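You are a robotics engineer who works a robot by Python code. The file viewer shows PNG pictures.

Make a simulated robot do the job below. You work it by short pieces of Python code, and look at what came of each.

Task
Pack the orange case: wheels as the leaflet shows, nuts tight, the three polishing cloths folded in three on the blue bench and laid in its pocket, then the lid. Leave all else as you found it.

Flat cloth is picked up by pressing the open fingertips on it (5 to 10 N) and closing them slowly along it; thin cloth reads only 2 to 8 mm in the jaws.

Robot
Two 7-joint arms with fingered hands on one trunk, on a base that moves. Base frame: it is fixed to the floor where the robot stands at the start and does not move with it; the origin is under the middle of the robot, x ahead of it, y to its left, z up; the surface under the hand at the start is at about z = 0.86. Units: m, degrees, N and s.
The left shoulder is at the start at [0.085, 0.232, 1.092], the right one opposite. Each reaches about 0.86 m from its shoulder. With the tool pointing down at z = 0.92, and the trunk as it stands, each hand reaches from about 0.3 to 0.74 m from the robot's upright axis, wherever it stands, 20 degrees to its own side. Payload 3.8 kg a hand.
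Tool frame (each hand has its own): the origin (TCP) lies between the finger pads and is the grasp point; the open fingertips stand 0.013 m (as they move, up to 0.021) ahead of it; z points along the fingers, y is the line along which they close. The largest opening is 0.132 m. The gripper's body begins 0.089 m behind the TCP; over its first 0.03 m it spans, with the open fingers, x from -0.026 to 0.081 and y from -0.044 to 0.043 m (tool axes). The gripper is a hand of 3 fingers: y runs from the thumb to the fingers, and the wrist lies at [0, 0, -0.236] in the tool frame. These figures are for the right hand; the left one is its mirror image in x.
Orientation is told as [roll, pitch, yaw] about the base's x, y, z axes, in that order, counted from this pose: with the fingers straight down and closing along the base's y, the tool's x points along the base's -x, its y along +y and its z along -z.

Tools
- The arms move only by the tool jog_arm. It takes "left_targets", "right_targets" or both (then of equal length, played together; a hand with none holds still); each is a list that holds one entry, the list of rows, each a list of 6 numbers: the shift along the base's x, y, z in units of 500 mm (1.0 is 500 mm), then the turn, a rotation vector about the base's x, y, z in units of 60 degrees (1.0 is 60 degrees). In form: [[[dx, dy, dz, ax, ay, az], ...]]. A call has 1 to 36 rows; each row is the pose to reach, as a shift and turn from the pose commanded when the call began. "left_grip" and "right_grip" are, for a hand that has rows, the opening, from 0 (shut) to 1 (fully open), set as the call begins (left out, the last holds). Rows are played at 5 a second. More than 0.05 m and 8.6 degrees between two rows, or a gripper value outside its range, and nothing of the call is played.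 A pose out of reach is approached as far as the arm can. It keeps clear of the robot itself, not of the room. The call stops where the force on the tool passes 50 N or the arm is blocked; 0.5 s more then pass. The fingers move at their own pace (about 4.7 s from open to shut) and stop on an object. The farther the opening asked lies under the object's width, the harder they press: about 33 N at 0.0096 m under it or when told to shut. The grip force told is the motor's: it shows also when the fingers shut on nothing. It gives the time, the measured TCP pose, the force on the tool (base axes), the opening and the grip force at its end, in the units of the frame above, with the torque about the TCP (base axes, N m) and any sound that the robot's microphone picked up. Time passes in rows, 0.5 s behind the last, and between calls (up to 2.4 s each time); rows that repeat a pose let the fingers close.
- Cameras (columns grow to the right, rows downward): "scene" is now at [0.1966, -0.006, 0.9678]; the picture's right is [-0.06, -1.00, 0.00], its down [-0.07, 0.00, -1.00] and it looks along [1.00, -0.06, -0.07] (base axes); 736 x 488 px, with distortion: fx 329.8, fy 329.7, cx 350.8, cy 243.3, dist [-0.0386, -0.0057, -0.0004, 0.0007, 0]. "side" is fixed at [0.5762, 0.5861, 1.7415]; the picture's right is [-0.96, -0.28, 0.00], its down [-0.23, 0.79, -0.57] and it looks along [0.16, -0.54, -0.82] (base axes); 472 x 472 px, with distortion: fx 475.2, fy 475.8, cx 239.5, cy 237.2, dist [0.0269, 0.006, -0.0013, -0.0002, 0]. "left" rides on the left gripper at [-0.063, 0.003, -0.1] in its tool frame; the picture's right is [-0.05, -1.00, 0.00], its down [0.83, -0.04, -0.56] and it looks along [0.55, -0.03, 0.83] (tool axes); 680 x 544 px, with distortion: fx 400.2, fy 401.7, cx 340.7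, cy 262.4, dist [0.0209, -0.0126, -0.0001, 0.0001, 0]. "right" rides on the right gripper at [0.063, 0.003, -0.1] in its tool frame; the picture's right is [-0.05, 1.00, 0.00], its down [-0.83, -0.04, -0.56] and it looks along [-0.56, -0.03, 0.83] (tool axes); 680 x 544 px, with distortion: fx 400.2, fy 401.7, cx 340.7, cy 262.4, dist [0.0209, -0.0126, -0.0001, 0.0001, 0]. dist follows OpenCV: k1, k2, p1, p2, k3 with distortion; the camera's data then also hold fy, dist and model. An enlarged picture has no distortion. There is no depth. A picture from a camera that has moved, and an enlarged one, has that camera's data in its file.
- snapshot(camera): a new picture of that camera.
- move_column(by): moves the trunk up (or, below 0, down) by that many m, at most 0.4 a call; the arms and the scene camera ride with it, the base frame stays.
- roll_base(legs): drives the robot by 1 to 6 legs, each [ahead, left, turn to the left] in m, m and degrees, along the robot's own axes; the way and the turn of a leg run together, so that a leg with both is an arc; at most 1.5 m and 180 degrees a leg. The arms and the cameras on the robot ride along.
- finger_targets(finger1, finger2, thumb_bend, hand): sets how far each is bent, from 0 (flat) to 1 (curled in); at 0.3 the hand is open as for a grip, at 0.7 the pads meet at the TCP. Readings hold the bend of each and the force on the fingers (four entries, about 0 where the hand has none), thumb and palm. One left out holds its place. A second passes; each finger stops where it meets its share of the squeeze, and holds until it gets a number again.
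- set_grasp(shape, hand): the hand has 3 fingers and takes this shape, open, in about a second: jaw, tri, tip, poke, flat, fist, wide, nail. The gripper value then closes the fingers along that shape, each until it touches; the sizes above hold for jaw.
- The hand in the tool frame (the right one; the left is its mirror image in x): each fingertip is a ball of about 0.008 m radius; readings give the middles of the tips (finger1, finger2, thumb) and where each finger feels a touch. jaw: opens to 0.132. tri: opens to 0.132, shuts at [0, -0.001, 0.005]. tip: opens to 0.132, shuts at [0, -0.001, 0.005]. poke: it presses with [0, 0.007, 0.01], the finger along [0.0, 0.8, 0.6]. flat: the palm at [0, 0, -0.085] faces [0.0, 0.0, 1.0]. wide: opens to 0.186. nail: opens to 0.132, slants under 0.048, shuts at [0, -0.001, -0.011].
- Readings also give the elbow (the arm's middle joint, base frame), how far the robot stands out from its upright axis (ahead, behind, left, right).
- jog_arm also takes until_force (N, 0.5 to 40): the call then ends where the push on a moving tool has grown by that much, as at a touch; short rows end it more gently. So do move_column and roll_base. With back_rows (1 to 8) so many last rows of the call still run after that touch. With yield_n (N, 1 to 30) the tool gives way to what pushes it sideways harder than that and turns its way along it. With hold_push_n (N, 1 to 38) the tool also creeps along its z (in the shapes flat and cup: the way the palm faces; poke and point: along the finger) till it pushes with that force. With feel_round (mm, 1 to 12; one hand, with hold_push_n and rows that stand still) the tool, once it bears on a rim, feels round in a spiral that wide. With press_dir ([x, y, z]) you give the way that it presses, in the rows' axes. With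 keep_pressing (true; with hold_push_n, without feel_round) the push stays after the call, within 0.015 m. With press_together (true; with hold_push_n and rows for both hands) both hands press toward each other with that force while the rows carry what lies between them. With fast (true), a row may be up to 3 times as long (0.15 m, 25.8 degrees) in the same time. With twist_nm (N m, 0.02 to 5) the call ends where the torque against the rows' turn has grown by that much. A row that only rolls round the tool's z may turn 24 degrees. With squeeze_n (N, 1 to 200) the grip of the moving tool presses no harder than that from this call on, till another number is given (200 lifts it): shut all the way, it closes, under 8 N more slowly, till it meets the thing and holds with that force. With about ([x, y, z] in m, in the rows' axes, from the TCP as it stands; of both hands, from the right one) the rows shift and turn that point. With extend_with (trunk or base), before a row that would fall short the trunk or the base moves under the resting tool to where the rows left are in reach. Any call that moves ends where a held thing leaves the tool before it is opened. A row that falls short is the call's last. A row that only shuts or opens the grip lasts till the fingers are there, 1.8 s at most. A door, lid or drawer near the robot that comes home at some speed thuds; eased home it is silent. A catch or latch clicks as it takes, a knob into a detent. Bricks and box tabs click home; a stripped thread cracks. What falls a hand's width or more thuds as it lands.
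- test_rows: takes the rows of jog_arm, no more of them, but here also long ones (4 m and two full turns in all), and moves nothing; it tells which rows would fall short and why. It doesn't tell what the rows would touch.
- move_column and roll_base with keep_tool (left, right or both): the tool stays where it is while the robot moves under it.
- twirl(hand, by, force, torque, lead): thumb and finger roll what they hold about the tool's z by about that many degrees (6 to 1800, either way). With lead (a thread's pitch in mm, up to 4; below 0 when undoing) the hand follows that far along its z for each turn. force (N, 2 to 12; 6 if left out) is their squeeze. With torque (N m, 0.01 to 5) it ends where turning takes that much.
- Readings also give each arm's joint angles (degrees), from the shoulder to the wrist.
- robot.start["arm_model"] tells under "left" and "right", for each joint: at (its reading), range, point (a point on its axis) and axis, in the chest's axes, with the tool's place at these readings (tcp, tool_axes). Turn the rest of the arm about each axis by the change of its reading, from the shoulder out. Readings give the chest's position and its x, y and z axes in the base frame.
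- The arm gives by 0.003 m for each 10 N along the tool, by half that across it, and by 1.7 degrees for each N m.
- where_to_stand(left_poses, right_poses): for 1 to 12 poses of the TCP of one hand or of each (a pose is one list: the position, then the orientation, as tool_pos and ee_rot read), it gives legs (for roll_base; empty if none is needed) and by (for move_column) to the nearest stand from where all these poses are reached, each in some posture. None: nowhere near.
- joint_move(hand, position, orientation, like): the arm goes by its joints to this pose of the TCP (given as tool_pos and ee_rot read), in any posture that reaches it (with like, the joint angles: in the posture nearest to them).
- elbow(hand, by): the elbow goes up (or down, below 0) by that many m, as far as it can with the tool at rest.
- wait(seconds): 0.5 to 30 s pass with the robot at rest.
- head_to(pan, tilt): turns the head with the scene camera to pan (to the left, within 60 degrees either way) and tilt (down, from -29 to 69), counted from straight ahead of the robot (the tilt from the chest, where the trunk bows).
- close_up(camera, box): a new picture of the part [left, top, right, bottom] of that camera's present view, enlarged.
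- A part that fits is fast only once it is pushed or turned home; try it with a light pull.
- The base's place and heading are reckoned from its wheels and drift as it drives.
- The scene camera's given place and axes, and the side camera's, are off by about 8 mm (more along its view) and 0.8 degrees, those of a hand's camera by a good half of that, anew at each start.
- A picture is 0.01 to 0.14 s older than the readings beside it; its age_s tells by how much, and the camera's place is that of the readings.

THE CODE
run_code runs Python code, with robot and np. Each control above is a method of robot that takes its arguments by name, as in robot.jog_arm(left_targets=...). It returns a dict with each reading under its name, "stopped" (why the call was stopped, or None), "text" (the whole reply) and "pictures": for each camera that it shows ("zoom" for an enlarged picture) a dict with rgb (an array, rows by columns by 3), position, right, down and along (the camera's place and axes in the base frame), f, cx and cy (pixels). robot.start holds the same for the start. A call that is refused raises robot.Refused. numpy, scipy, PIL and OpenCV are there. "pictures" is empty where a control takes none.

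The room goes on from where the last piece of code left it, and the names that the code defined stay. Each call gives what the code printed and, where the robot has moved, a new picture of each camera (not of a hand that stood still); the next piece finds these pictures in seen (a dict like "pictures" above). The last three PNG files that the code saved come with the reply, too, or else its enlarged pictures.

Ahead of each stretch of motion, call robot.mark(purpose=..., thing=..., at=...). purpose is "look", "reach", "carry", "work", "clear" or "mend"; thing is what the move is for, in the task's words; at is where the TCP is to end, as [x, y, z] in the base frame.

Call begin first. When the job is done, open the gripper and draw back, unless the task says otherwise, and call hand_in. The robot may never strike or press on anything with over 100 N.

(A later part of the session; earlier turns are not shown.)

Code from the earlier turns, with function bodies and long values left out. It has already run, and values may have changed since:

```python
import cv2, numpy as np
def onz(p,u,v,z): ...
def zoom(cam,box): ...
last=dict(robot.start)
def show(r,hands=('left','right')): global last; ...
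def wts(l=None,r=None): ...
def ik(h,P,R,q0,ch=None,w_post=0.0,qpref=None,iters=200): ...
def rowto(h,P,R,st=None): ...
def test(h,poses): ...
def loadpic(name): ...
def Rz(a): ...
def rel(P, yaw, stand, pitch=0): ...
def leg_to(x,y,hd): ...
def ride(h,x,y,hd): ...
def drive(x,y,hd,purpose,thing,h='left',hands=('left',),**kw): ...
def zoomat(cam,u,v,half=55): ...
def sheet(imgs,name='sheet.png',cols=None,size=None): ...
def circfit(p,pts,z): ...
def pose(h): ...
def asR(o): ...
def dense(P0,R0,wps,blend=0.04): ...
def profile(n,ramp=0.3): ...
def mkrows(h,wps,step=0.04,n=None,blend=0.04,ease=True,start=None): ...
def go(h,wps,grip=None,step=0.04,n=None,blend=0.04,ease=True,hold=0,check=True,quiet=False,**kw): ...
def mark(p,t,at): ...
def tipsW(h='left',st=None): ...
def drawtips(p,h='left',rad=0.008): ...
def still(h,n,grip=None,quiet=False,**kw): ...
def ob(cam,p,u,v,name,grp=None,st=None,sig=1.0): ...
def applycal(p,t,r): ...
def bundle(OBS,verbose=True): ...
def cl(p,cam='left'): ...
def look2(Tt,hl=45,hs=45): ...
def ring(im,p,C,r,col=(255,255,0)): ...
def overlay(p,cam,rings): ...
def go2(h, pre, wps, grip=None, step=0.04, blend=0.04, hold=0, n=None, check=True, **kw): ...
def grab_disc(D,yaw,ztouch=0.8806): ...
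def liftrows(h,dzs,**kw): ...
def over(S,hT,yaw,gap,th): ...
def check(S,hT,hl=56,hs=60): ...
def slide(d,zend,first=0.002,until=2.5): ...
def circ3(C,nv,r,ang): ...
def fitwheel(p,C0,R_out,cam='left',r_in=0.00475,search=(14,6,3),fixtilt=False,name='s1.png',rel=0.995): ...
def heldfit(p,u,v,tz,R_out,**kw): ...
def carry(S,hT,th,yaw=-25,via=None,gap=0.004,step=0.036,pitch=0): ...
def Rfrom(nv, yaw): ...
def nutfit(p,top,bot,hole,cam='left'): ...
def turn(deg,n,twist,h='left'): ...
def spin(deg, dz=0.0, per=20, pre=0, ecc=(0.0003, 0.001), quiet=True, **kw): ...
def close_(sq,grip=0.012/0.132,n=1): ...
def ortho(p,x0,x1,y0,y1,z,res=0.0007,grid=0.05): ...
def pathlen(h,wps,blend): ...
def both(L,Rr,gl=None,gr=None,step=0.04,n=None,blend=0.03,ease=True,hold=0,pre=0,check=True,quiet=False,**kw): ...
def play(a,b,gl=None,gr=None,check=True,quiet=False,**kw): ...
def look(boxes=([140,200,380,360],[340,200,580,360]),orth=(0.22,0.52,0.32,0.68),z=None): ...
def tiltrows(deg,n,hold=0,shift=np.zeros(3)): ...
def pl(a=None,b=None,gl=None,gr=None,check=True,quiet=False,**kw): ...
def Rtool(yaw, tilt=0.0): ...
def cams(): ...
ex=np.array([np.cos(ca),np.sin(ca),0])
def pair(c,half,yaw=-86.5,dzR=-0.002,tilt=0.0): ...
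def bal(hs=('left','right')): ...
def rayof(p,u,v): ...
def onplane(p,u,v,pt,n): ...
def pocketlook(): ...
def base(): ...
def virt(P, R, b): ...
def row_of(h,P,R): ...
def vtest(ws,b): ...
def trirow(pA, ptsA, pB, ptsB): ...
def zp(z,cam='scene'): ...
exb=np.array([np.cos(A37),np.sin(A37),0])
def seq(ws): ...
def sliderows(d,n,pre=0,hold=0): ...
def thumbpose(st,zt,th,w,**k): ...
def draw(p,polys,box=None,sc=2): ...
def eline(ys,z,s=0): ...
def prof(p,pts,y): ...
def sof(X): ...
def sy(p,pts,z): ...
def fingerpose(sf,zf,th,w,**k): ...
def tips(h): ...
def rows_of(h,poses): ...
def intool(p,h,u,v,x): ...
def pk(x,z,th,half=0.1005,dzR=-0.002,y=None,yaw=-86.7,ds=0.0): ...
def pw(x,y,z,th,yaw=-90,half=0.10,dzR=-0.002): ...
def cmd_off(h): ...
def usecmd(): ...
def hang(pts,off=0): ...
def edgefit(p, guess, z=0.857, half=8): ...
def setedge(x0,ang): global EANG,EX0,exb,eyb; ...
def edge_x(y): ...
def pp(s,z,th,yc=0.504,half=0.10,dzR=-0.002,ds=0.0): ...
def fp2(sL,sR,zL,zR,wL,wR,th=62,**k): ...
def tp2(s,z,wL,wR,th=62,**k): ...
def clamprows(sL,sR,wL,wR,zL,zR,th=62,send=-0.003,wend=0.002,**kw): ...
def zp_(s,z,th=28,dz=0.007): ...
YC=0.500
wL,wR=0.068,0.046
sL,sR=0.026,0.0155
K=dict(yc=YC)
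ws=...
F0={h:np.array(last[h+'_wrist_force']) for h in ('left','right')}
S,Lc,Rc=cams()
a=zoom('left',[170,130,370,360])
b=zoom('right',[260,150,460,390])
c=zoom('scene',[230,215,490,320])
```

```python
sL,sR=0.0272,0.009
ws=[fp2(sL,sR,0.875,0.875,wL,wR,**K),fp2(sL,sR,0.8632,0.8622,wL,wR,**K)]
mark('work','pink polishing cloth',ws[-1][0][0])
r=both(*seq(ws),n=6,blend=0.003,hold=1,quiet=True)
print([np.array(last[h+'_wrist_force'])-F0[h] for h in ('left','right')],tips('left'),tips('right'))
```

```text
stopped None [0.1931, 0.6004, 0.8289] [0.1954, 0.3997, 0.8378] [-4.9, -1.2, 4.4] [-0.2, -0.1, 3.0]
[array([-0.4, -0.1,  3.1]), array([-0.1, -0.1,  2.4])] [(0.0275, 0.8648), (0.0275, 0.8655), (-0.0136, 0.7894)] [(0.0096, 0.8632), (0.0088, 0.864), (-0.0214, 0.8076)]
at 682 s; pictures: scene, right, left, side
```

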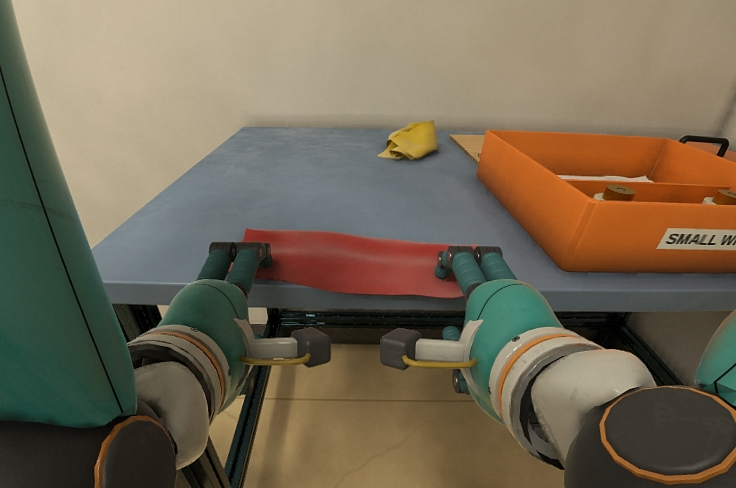

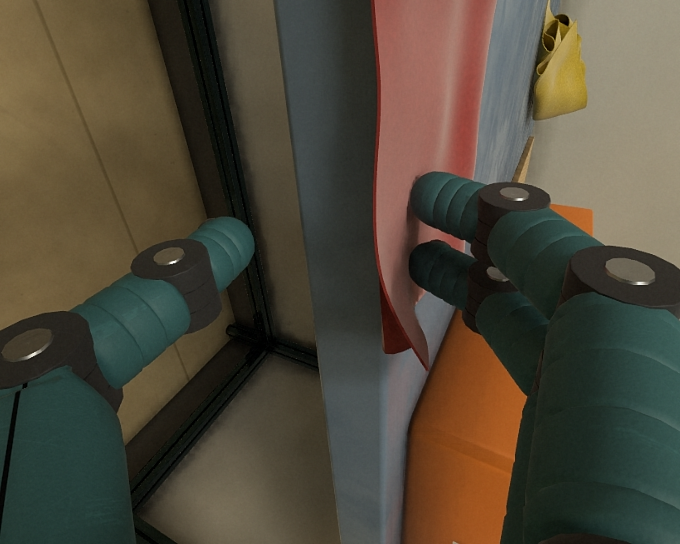

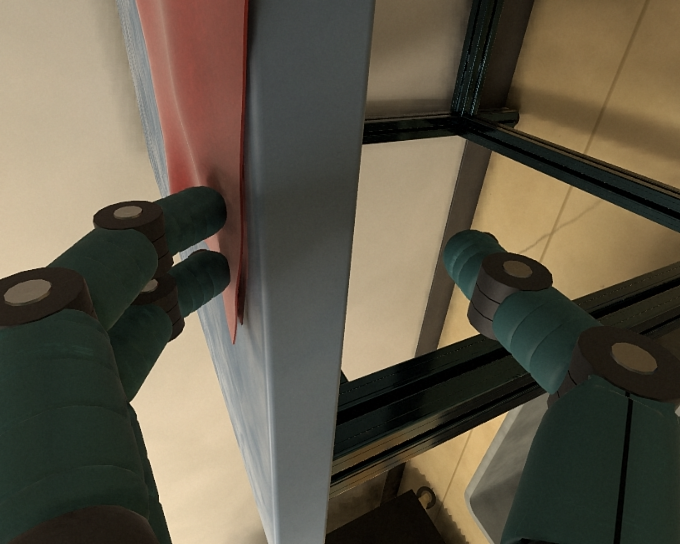

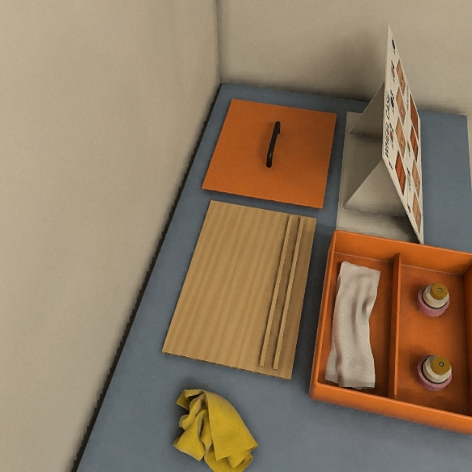

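```python
S,Lc,Rc=cams()
a=zoom('left',[170,130,330,360]); b=zoom('right',[340,150,500,390]); sheet([a,b],'a_sheet.png',cols=2)
prof(Lc,[(242,325),(234,344)],0.627); prof(Lc,[(244,225),(257,225)],0.595)
print(sy(Lc,[(242,325),(245,225),(247,120)],0.858),sy(Lc,[(242,325),(245,225),(247,120)],0.861))
```

```text
(242, 325) s 0.0137 z 0.8583
(234, 344) s 0.0061 z 0.8631
(244, 225) s 0.0239 z 0.8516
(257, 225) s 0.0223 z 0.8478
[(0.015, 0.629), (-0.003, 0.58), (-0.013, 0.552)] [(0.0, 0.615), (-0.015, 0.572), (-0.024, 0.548)]
at 682 s; pictures: a_sheet.png
```

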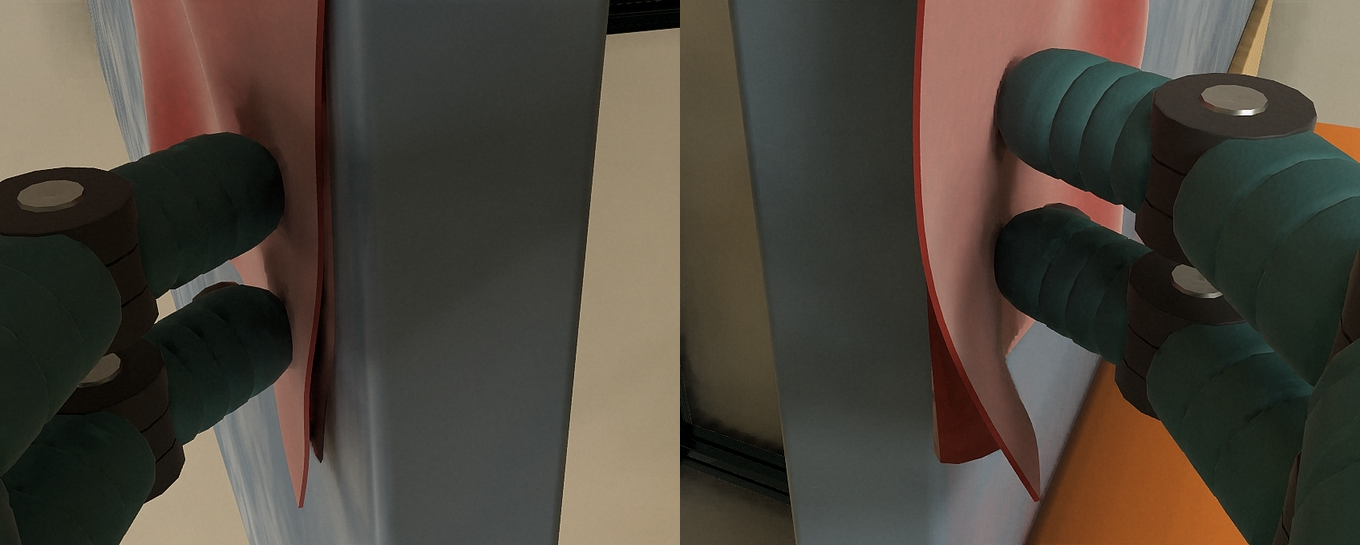

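```python
usecmd()
a,b,end=clamprows(sL,sR,wL,wR,0.8636,0.8624,send=-0.005,**K)
# the right hand waits so that both finish together
print(len(a))
mark('work','pink polishing cloth',end)
r=play(a+[a[-1]]*3,b+[b[-1]]*3,gl=0,gr=0,squeeze_n=14)
print(tips('left'),tips('right'))
a=zoom('left',[240,150,440,370]); b=zoom('right',[220,150,420,380]); sheet([a,b],'a_sheet.png')
```

```text
cmd offsets {'left': array([ 0.0006, -0.0002, -0.0006]), 'right': array([ 0.0004, -0.0001,  0.0004])}
13
t 685.8 stopped: None
left pos [0.1764, 0.5988, 0.8601] rot [62.3, 0.1, -85.8] F [-3.7, -1.2, 6.1] T [0.09, -0.18, 0.15] gap 0.0 gf 13.7
   q [105.7, 19.4, -135.6, 126.7, -161.9, 95.5, -20.3] elb [0.0899, 0.7039, 1.2151] ff [0.0, 0.0, 0.0, 0.0, 0.0, 0.0] tips [[-0.012, 0.0117, 0.0067], [0.0124, 0.0116, 0.0075], [-0.0003, -0.0056, 0.0064]]
right pos [0.1894, 0.3997, 0.8589] rot [62.2, -0.3, -85.7] F [-6.0, -0.6, 5.6] T [-0.04, 0.12, -0.02] gap 0.0 gf 14.0
   q [73.7, 40.9, -105.0, 128.5, -5.0, -98.9, 118.2] elb [0.0829, 0.1301, 1.089] ff [0.0, 0.1, 0.0, 0.0, 7.5, 0.1] tips [[0.0123, 0.009, 0.007], [-0.0117, 0.0102, 0.0069], [-0.0002, -0.0076, 0.0063]]
base [-0.2495, 0.4782, 3.6] chest [-0.2624, 0.4739, 1.1802] [0.988, 0.0631, -0.141] travel [-0.478, 0.004]
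  >> right_touch: [-, -, [0.0024, -0.009, 0.0163]]
  >> left joints allow a turn about the tool's z of: [170.0, -190.0]
  >> right joints allow a turn about the tool's z of: [150.0, -340.0]
[(-0.0026, 0.8673), (-0.0019, 0.8669), (-0.0109, 0.8522)] [(-0.0059, 0.8635), (-0.0054, 0.8648), (-0.0142, 0.8492)]
at 686 s; pictures: scene, right, left, side, a_sheet.png
```

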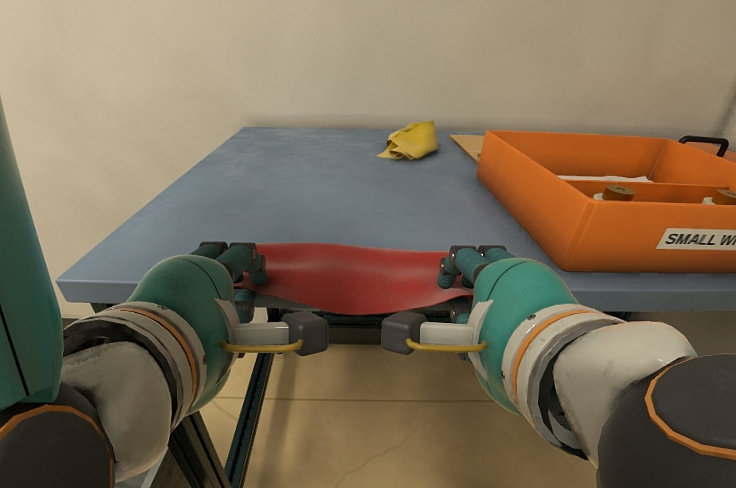

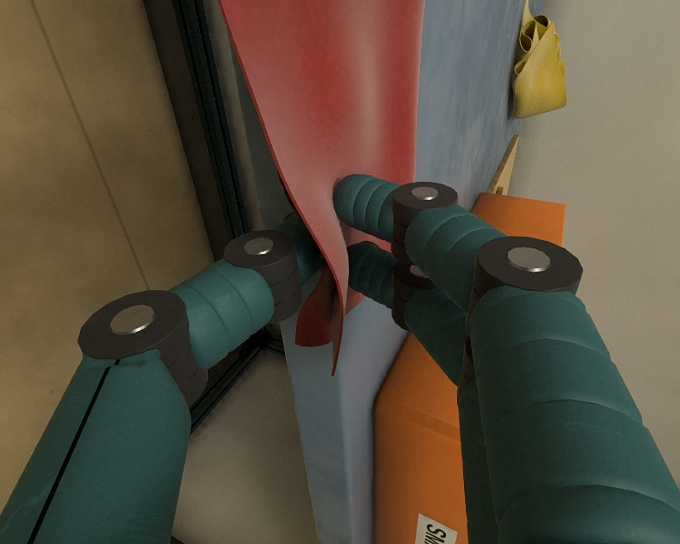

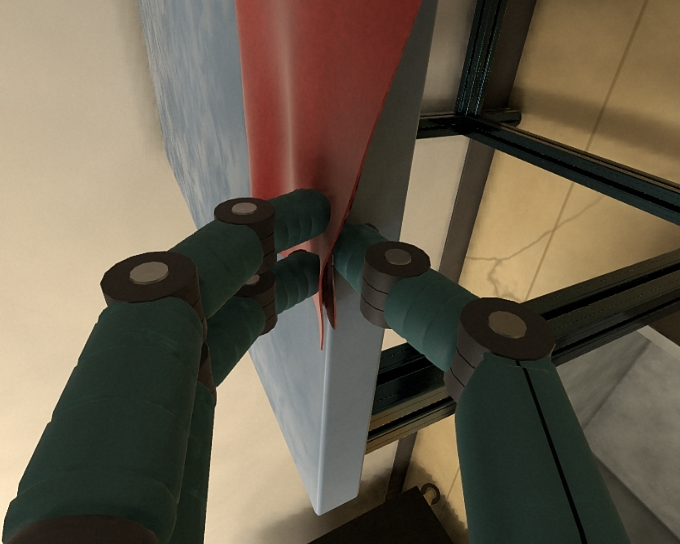

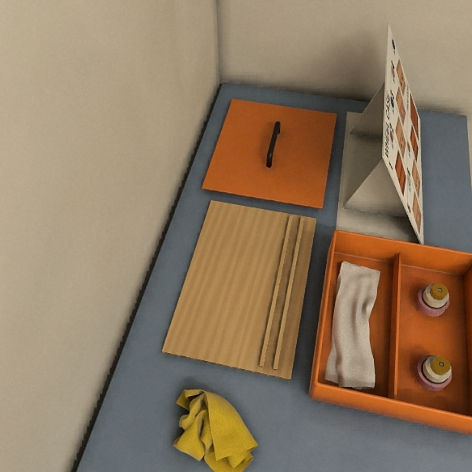

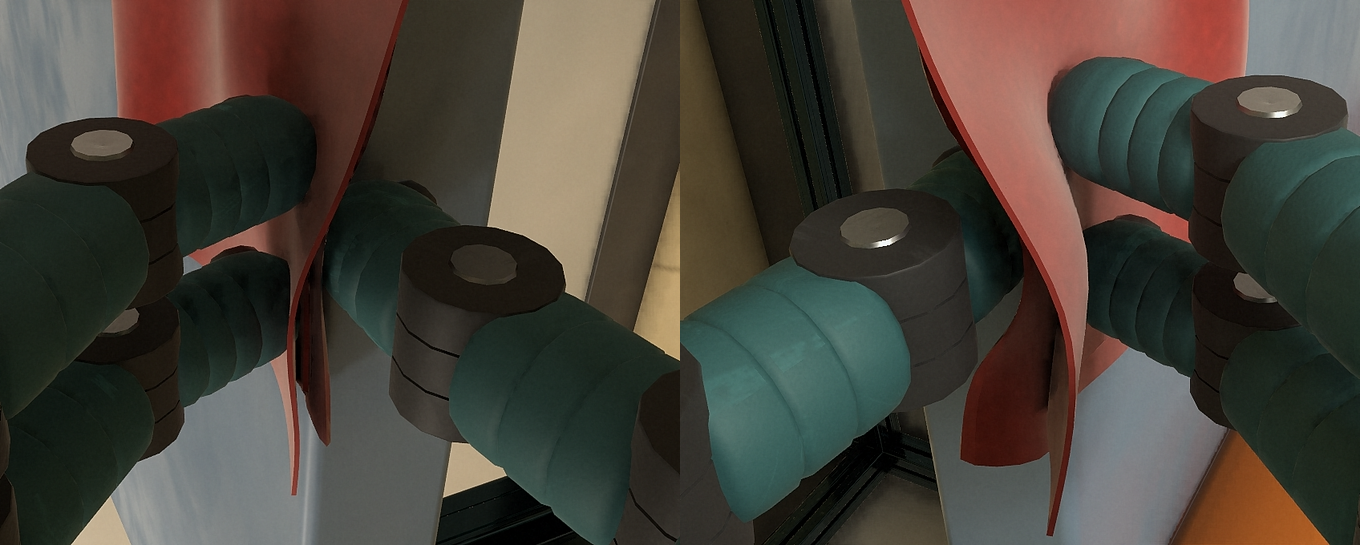

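```python
usecmd()
H=0.0994
ws=[pp(-0.017,0.870,62,dzR=-0.001,half=0.0997,**K),pp(-0.008,0.90,57,half=H,**K),pp(0.03,0.98,40,half=H,**K),pp(0.065,1.035,30,half=H,**K)]
mark('carry','pink polishing cloth',ws[-1][0][0])
r=both(*seq(ws),gl=0,gr=0,step=0.018,blend=0.02,hold=1,squeeze_n=14)
z1=zoom('scene',[150,20,370,180]); z2=zoom('scene',[330,20,550,180]); sheet([z1,z2],'a_sheet.png',cols=2)
```

```text
cmd offsets {'left': array([ 0.0005, -0.0005, -0.0015]), 'right': array([ 0.0032, -0.0004, -0.0015])}
t 689.5 stopped: None
left pos [0.255, 0.6042, 1.0351] rot [29.3, -0.2, -85.7] F [-2.1, -2.6, 1.0] T [0.1, -0.23, 0.06] gap 0.0 gf 14.2
   q [137.7, 47.0, -125.9, 112.4, -92.2, 44.8, -88.8] elb [-0.0019, 0.7971, 1.412] ff [0.0, 0.1, 0.0, 0.1, 0.1, 0.0] tips [[-0.012, 0.0117, 0.0067], [0.0117, 0.01, 0.0073], [-0.0001, -0.0055, 0.0047]]
right pos [0.2702, 0.4061, 1.0321] rot [30.2, 0.3, -85.4] F [-0.1, 1.8, 0.3] T [0.0, 0.02, -0.03] gap 0.0 gf 13.9
   q [99.5, 55.5, -77.9, 113.7, 69.9, -79.2, 82.2] elb [0.084, 0.1049, 1.259] ff [0.0, 0.0, 0.0, 0.0, 0.1, 0.0] tips [[0.012, 0.0071, 0.0061], [-0.0122, 0.0084, 0.0067], [-0.0006, -0.0066, 0.0052]]
base [-0.2495, 0.4782, 3.6] chest [-0.2611, 0.474, 1.1801] [0.9877, 0.0631, -0.1433] travel [-0.478, 0.004]
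  >> left joints allow a turn about the tool's z of: [80.0, -260.0]
  >> right joints allow a turn about the tool's z of: [110.0, -260.0]
at 689 s; pictures: scene, right, left, side, a_sheet.png
```

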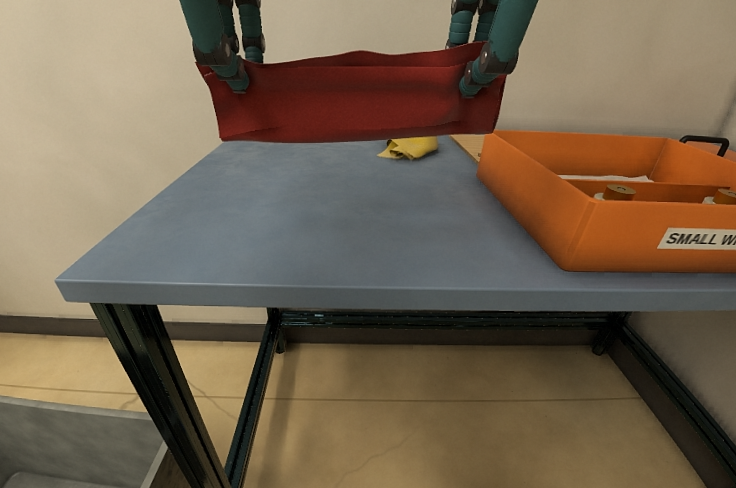

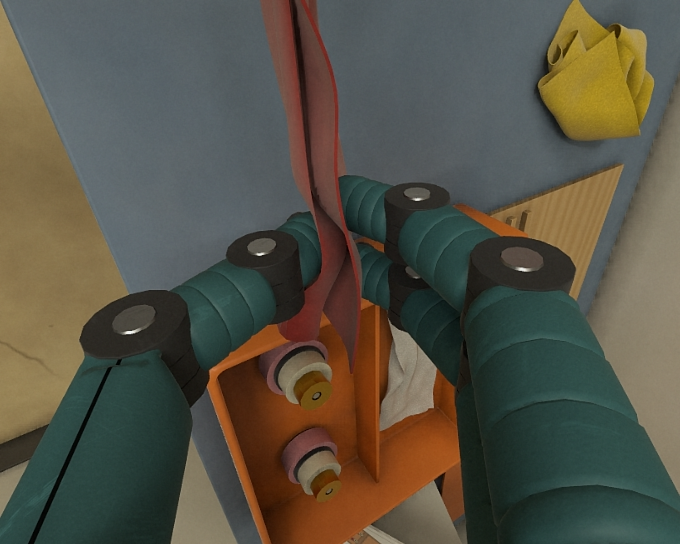

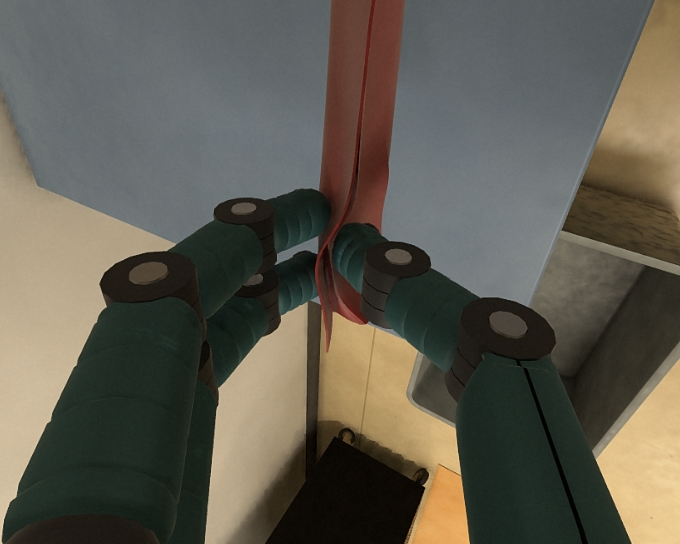

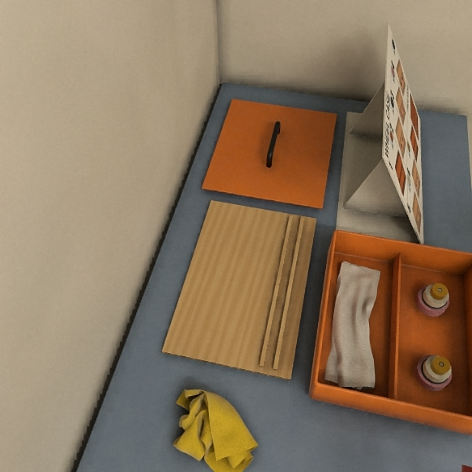

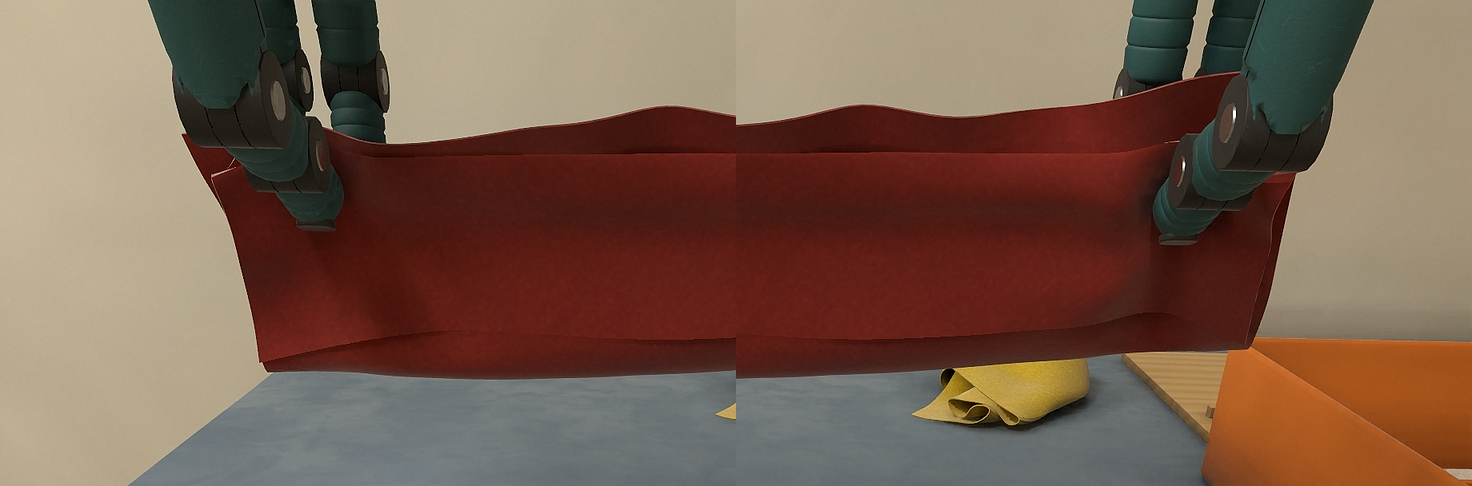

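```python
mark('carry','pink polishing cloth',[0.47,0.24,1.035])
r=robot.roll_base(legs=[list(map(float,leg_to(-0.022,0.108,3.6)))]); show(r)
S,Lc,Rc=cams()
```

```text
t 693.5 stopped: None
left pos [0.4786, 0.2499, 1.0354] rot [29.4, -0.3, -85.3] F [-2.1, -2.1, 1.4] T [0.07, -0.21, 0.04] gap 0.0 gf 13.9
   q [137.7, 46.9, -125.8, 112.4, -92.2, 44.8, -88.8] elb [0.2209, 0.4402, 1.4131] ff [0.0, 0.0, 0.0, 0.0, 0.0, 0.0] tips [[-0.012, 0.0117, 0.0067], [0.0117, 0.01, 0.0073], [-0.0001, -0.0055, 0.0047]]
right pos [0.4951, 0.0524, 1.0325] rot [30.2, 0.2, -85.1] F [-0.1, 1.6, 0.3] T [-0.01, 0.03, -0.04] gap 0.0 gf 14.5
   q [99.5, 55.5, -77.9, 113.7, 69.9, -79.2, 82.3] elb [0.311, -0.2501, 1.2591] ff [0.1, 0.0, 0.1, 0.1, 0.1, 0.0] tips [[0.012, 0.0071, 0.0061], [-0.0122, 0.0084, 0.0067], [-0.0006, -0.0066, 0.0052]]
base [-0.0181, 0.1199, 4.2] chest [-0.0367, 0.117, 1.1803] [0.9874, 0.0691, -0.1427] travel [-0.477, 0.004]
at 693 s; pictures: scene, right, left, side
```

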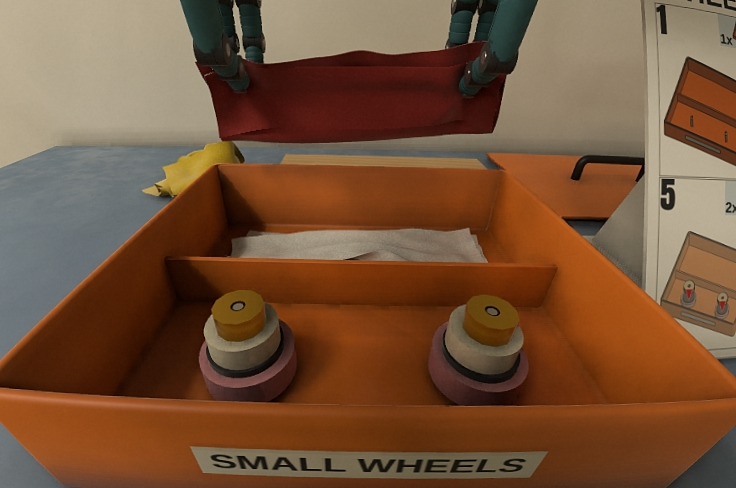

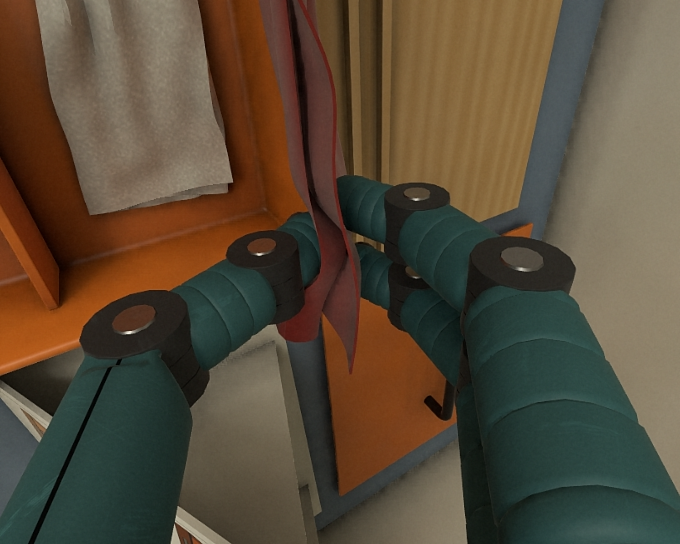

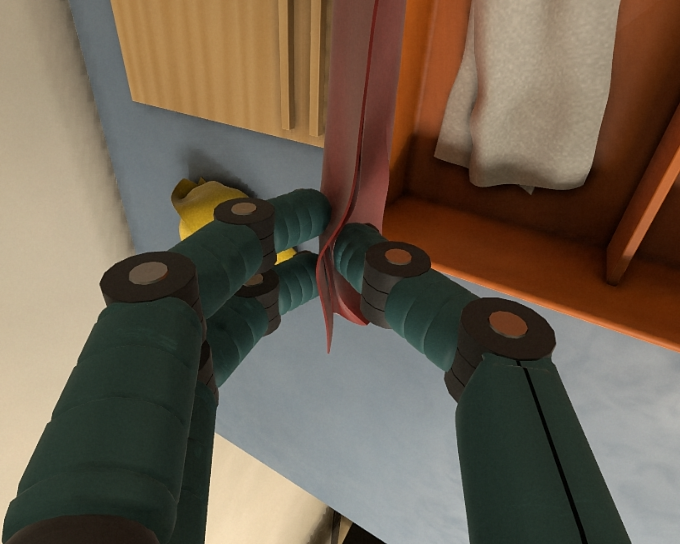

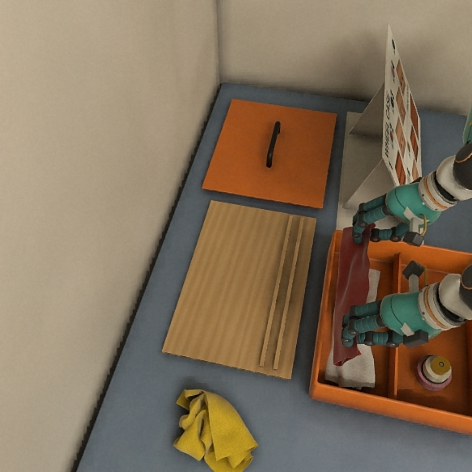

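```python
print('rim far',onz(S,218,165,0.942).round(4),onz(S,501,170,0.942).round(4))
print('div top far',onz(S,166,256,0.907).round(4),onz(S,556,265,0.907).round(4))
print('R div end',onz(Rc,46,309,0.907).round(4),onz(Rc,58,307,0.907).round(4),'floor',onz(Rc,60,264,0.8625).round(4),onz(Rc,266,211,0.8625).round(4))
print('L div end',onz(Lc,606,280,0.907).round(4),onz(Lc,618,284,0.907).round(4),'floor',onz(Lc,405,197,0.8625).round(4),onz(Lc,609,245,0.8625).round(4))
print('beige',[onz(Lc,u,v,0.87).round(3) for u,v in [(435,156),(585,183),(472,5),(619,5)]],[onz(Rc,u,v,0.87).round(3) for u,v in [(90,214),(230,186),(38,5),(199,5)]])
sc=[(220,141),(260,141),(320,142),(380,140),(440,136),(492,133)]
for X,e in trirow(Lc,[(384,215),(389,170),(396,90),(404,10)],S,sc): print('L',X.round(4),e)
for X,e in trirow(Rc,[(292,180),(280,100),(263,10)],S,sc): print('R',X.round(4),e)
Cc=(np.array(last['left_tool_pos'])+np.array(last['right_tool_pos']))/2
for u,v in [(196,63),(219,141),(508,72),(492,133),(350,142),(350,52)]: print((u,v),onplane(S,u,v,Cc+[0.005,0,0],np.array([np.cos(.083),np.sin(.083),0])).round(4))
a=zoom('side',[300,200,420,400]); sheet([a],'a_sheet.png')
```

```text
rim far [0.508  0.2958 0.942 ] [ 0.5291 -0.0114  0.942 ]
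div top far [0.3828 0.294  0.907 ] [ 0.3994 -0.0235  0.907 ]
R div end [ 0.3994 -0.0204  0.907 ] [ 0.4045 -0.021   0.907 ] floor [ 0.4055 -0.019   0.8625] [ 0.5365 -0.0111  0.8625]
L div end [0.3811 0.2921 0.907 ] [0.3754 0.292  0.907 ] floor [0.5109 0.3051 0.8625] [0.3794 0.2921 0.8625]
beige [array([0.495, 0.267, 0.87 ]), array([0.407, 0.258, 0.87 ]), array([0.497, 0.184, 0.87 ]), array([0.429, 0.175, 0.87 ])] [array([0.429, 0.012, 0.87 ]), array([0.511, 0.015, 0.87 ]), array([0.435, 0.112, 0.87 ]), array([0.507, 0.115, 0.87 ])]
L [0.4859 0.2635 0.9743] 0.0002
L [0.4877 0.2424 0.9744] 0.0002
L [0.4913 0.2118 0.9738] 0.0003
L [0.4939 0.1859 0.9736] 0.0001
R [0.5069 0.0553 0.9816] 0.0002
R [0.5047 0.0847 0.979 ] 0.0001
R [0.5012 0.1118 0.977 ] 0.0003
(196, 63) [0.4807 0.2856 1.042 ]
(219, 141) [0.4813 0.2774 0.975 ]
(508, 72) [0.5032 0.0144 1.0397]
(492, 133) [0.503  0.0166 0.9865]
(350, 142) [0.4918 0.1522 0.9752]
(350, 52) [0.4916 0.1537 1.0513]
at 693 s; pictures: a_sheet.png
```

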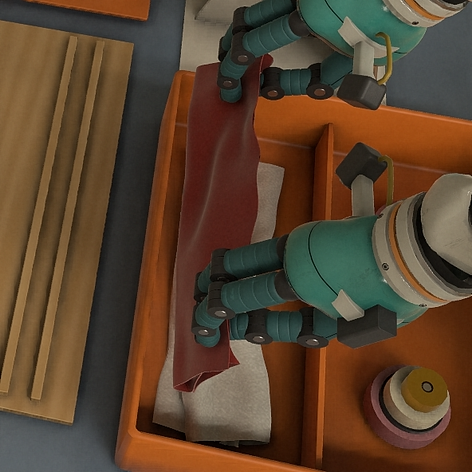

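```python
print('open .026: kn1',intool(Rc,'right',201,252,0.0105),'kn2',intool(Rc,'right',63,334,0.012),'rim',intool(Rc,'right',2,352,0.012))
print('shut: kn2',intool(Rc,'right',131,319,0.012),'rim',intool(Rc,'right',78,335,0.012))
print('finger .026 kn1',intool(Rc,'right',474,193,0.0225),'kn2',intool(Rc,'right',590,265,0.024),'rim',intool(Rc,'right',649,280,0.024))
def clear_div(x,z,th,kn=(-0.0465,-0.0425),r=0.0095,xd=0.3925):
    a=np.radians(th); X=x+kn[0]*np.cos(a)+kn[1]*np.sin(a); Z=z+kn[0]*np.sin(a)-kn[1]*np.cos(a)
    return round(float((np.hypot(X-xd,max(Z-0.907,0)) if X>xd else Z-0.907)-r),4)
for x,z,th in [(0.467,0.886,23),(0.459,0.903,24)]: print('old',clear_div(x,z,th,xd=0.3995))
for x,z,th in [(0.460,0.898,23),(0.462,0.899,20),(0.464,0.90,22),(0.458,0.92,22),(0.452,0.94,18)]: print(x,z,th,clear_div(x,z,th))
```

```text
open .026: kn1 [ 0.0105 -0.0302 -0.0171] kn2 [ 0.012  -0.047  -0.0467] rim [ 0.012  -0.0557 -0.0508]
shut: kn2 [ 0.012  -0.0358 -0.0433] rim [ 0.012  -0.044  -0.0472]
finger .026 kn1 [ 0.0225  0.0362 -0.0161] kn2 [ 0.024   0.0455 -0.0485] rim [ 0.024   0.0518 -0.053 ]
old -0.0014
old 0.0064
0.46 0.898 23 0.0049
0.462 0.899 20 0.0101
0.464 0.9 22 0.01
0.458 0.92 22 0.0261
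0.452 0.94 18 0.0496
at 693 s; pictures: none, as the robot has not moved
```

```python
PY=0.141; PA=4.3
def pk(x,z,th,half=0.099,dzR=-0.002,ds=0.0):
    L,R=pair([x,PY+(x-0.46)*np.tan(np.radians(PA)),z],half,yaw=-90+PA,dzR=dzR,tilt=-th)
    return (L[0]+ex*ds,L[1]),(R[0]-ex*ds,R[1])
ws=[pk(0.495,0.99,32),pk(0.496,0.942,32,dzR=-0.007),pk(0.484,0.923,30,dzR=-0.006),pk(0.471,0.910,28,dzR=-0.004),pk(0.463,0.905,26,dzR=-0.003)]
mark('carry','pink polishing cloth',ws[-1][0][0])
r=both(*seq(ws),step=0.015,blend=0.012,hold=1)
pocketlook()
```

```text
t 696.5 stopped: None
left pos [0.4559, 0.2388, 0.9044] rot [26.0, -0.1, -85.6] F [-2.0, -1.7, 1.2] T [0.12, -0.22, 0.06] gap 0.0 gf 13.9
   q [123.7, 37.8, -128.1, 112.7, -112.2, 41.7, -69.0] elb [0.2759, 0.413, 1.341] ff [0.1, 0.0, 0.0, 0.0, 0.1, 0.0] tips [[-0.012, 0.0117, 0.0067], [0.0117, 0.01, 0.0073], [-0.0001, -0.0055, 0.0047]]
right pos [0.4705, 0.0419, 0.9016] rot [26.0, 0.2, -85.6] F [0.2, 0.7, 0.5] T [0.0, 0.06, -0.03] gap 0.0 gf 14.2
   q [87.4, 51.7, -84.9, 114.8, 57.3, -73.5, 88.8] elb [0.318, -0.252, 1.1892] ff [0.0, 0.0, 0.0, 0.0, 0.0, 0.0] tips [[0.012, 0.0071, 0.0061], [-0.0122, 0.0084, 0.0067], [-0.0006, -0.0066, 0.0052]]
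base [-0.0179, 0.1196, 4.2] chest [-0.0359, 0.116, 1.1803] [0.9873, 0.0691, -0.1434] travel [-0.477, 0.004]
  >> left joints allow a turn about the tool's z of: [120.0, -300.0]
  >> right joints allow a turn about the tool's z of: [160.0, -300.0]
at 697 s; pictures: scene, right, left, side, a_sheet.png
```

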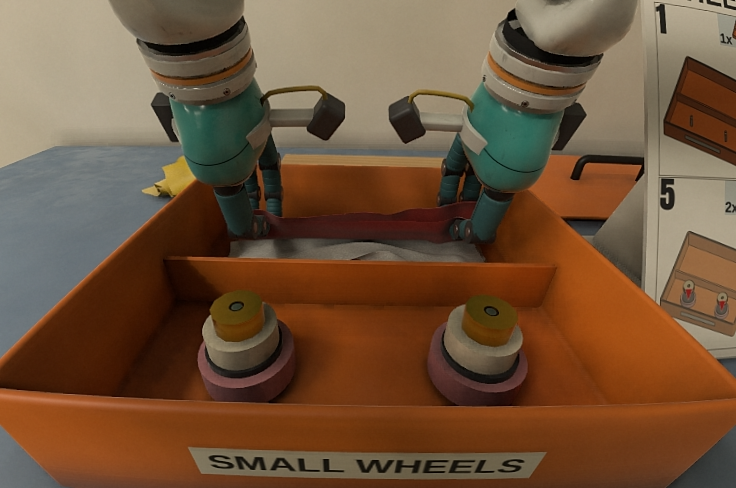

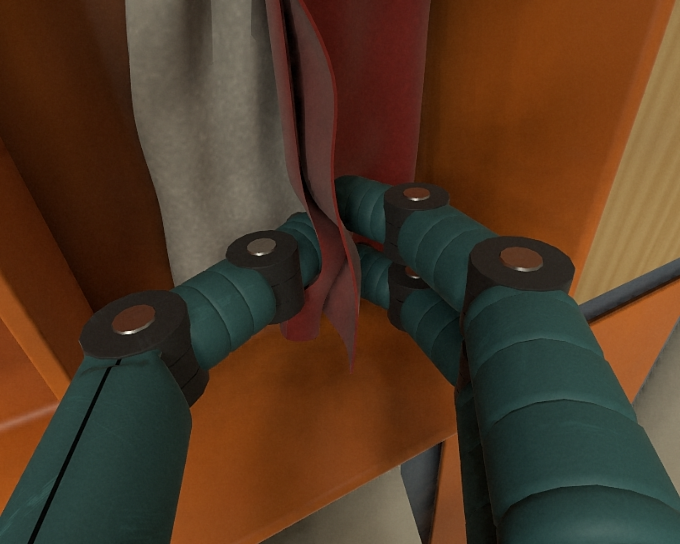

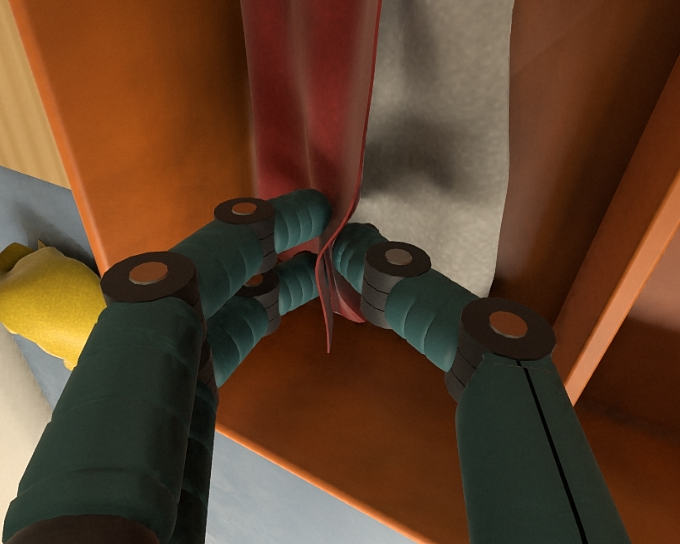

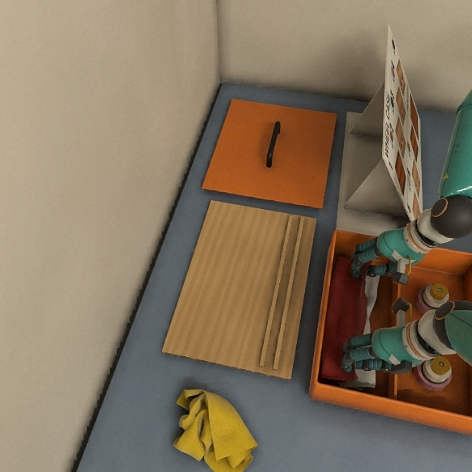

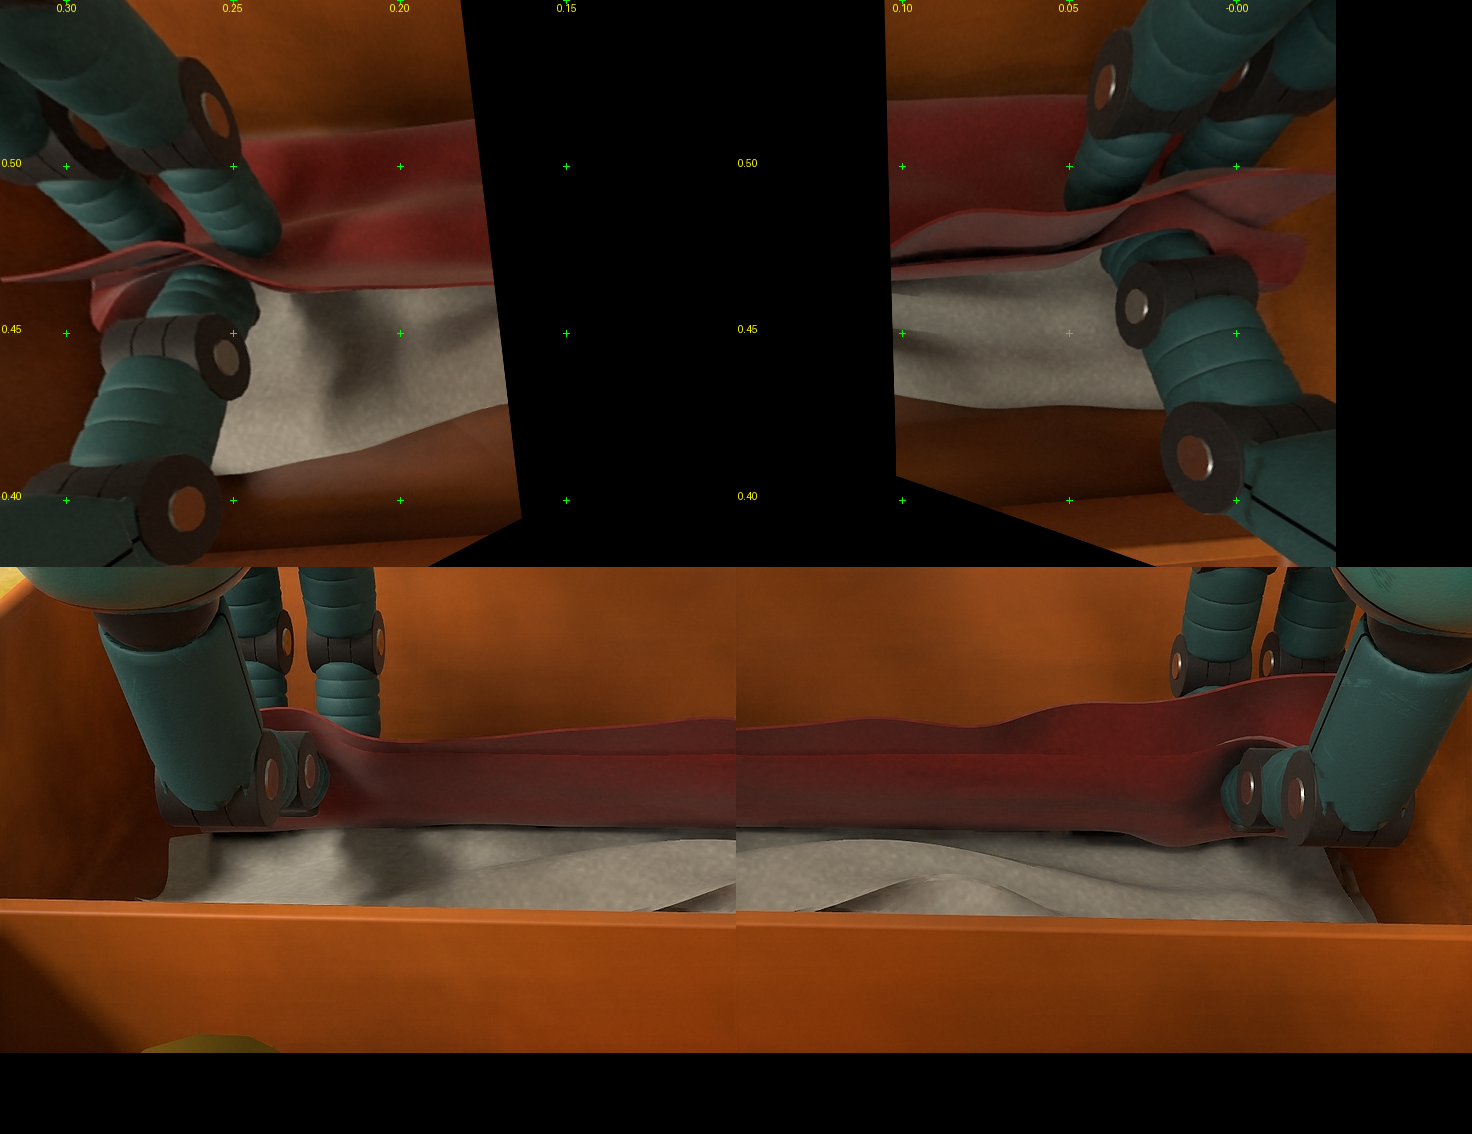

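```python
ws=[pk(0.454,0.922,27),pk(0.445,0.945,24),pk(0.445,0.985,22)]
mark('clear','pink polishing cloth',ws[-1][0][0])
r=both(*seq(ws),gl=0.022/0.132,gr=0.022/0.132,step=0.015,blend=0.01,pre=5,hold=1)
pocketlook()
```

```text
t 700.1 stopped: None
left pos [0.4377, 0.2389, 0.9848] rot [22.1, 0.1, -85.9] F [-1.7, -0.9, 1.1] T [0.13, -0.19, 0.05] gap 0.0245 gf 0.0
   q [134.2, 44.5, -125.6, 115.6, -90.7, 43.9, -86.7] elb [0.237, 0.4322, 1.3961] ff [0.0, 0.0, 0.1, 0.0, 0.0, 0.1] tips [[-0.0115, 0.019, 0.0048], [0.0125, 0.0195, 0.0047], [0.0004, -0.0213, 0.004]]
right pos [0.453, 0.0405, 0.9832] rot [22.0, -0.2, -85.7] F [0.3, -0.1, 0.3] T [0.01, 0.06, -0.02] gap 0.024 gf 0.1
   q [95.7, 55.7, -79.2, 117.4, 73.1, -79.8, 84.6] elb [0.3119, -0.257, 1.239] ff [0.0, 0.1, 0.1, 0.0, 0.0, 0.1] tips [[0.012, 0.0194, 0.0046], [-0.012, 0.0188, 0.0057], [-0.0008, -0.0215, 0.0031]]
base [-0.0179, 0.1196, 4.2] chest [-0.0358, 0.116, 1.1801] [0.9871, 0.0691, -0.1443] travel [-0.477, 0.004]
  >> left joints allow a turn about the tool's z of: [80.0, -260.0]
  >> right joints allow a turn about the tool's z of: [90.0, -260.0]
at 700 s; pictures: scene, right, left, side, a_sheet.png
```

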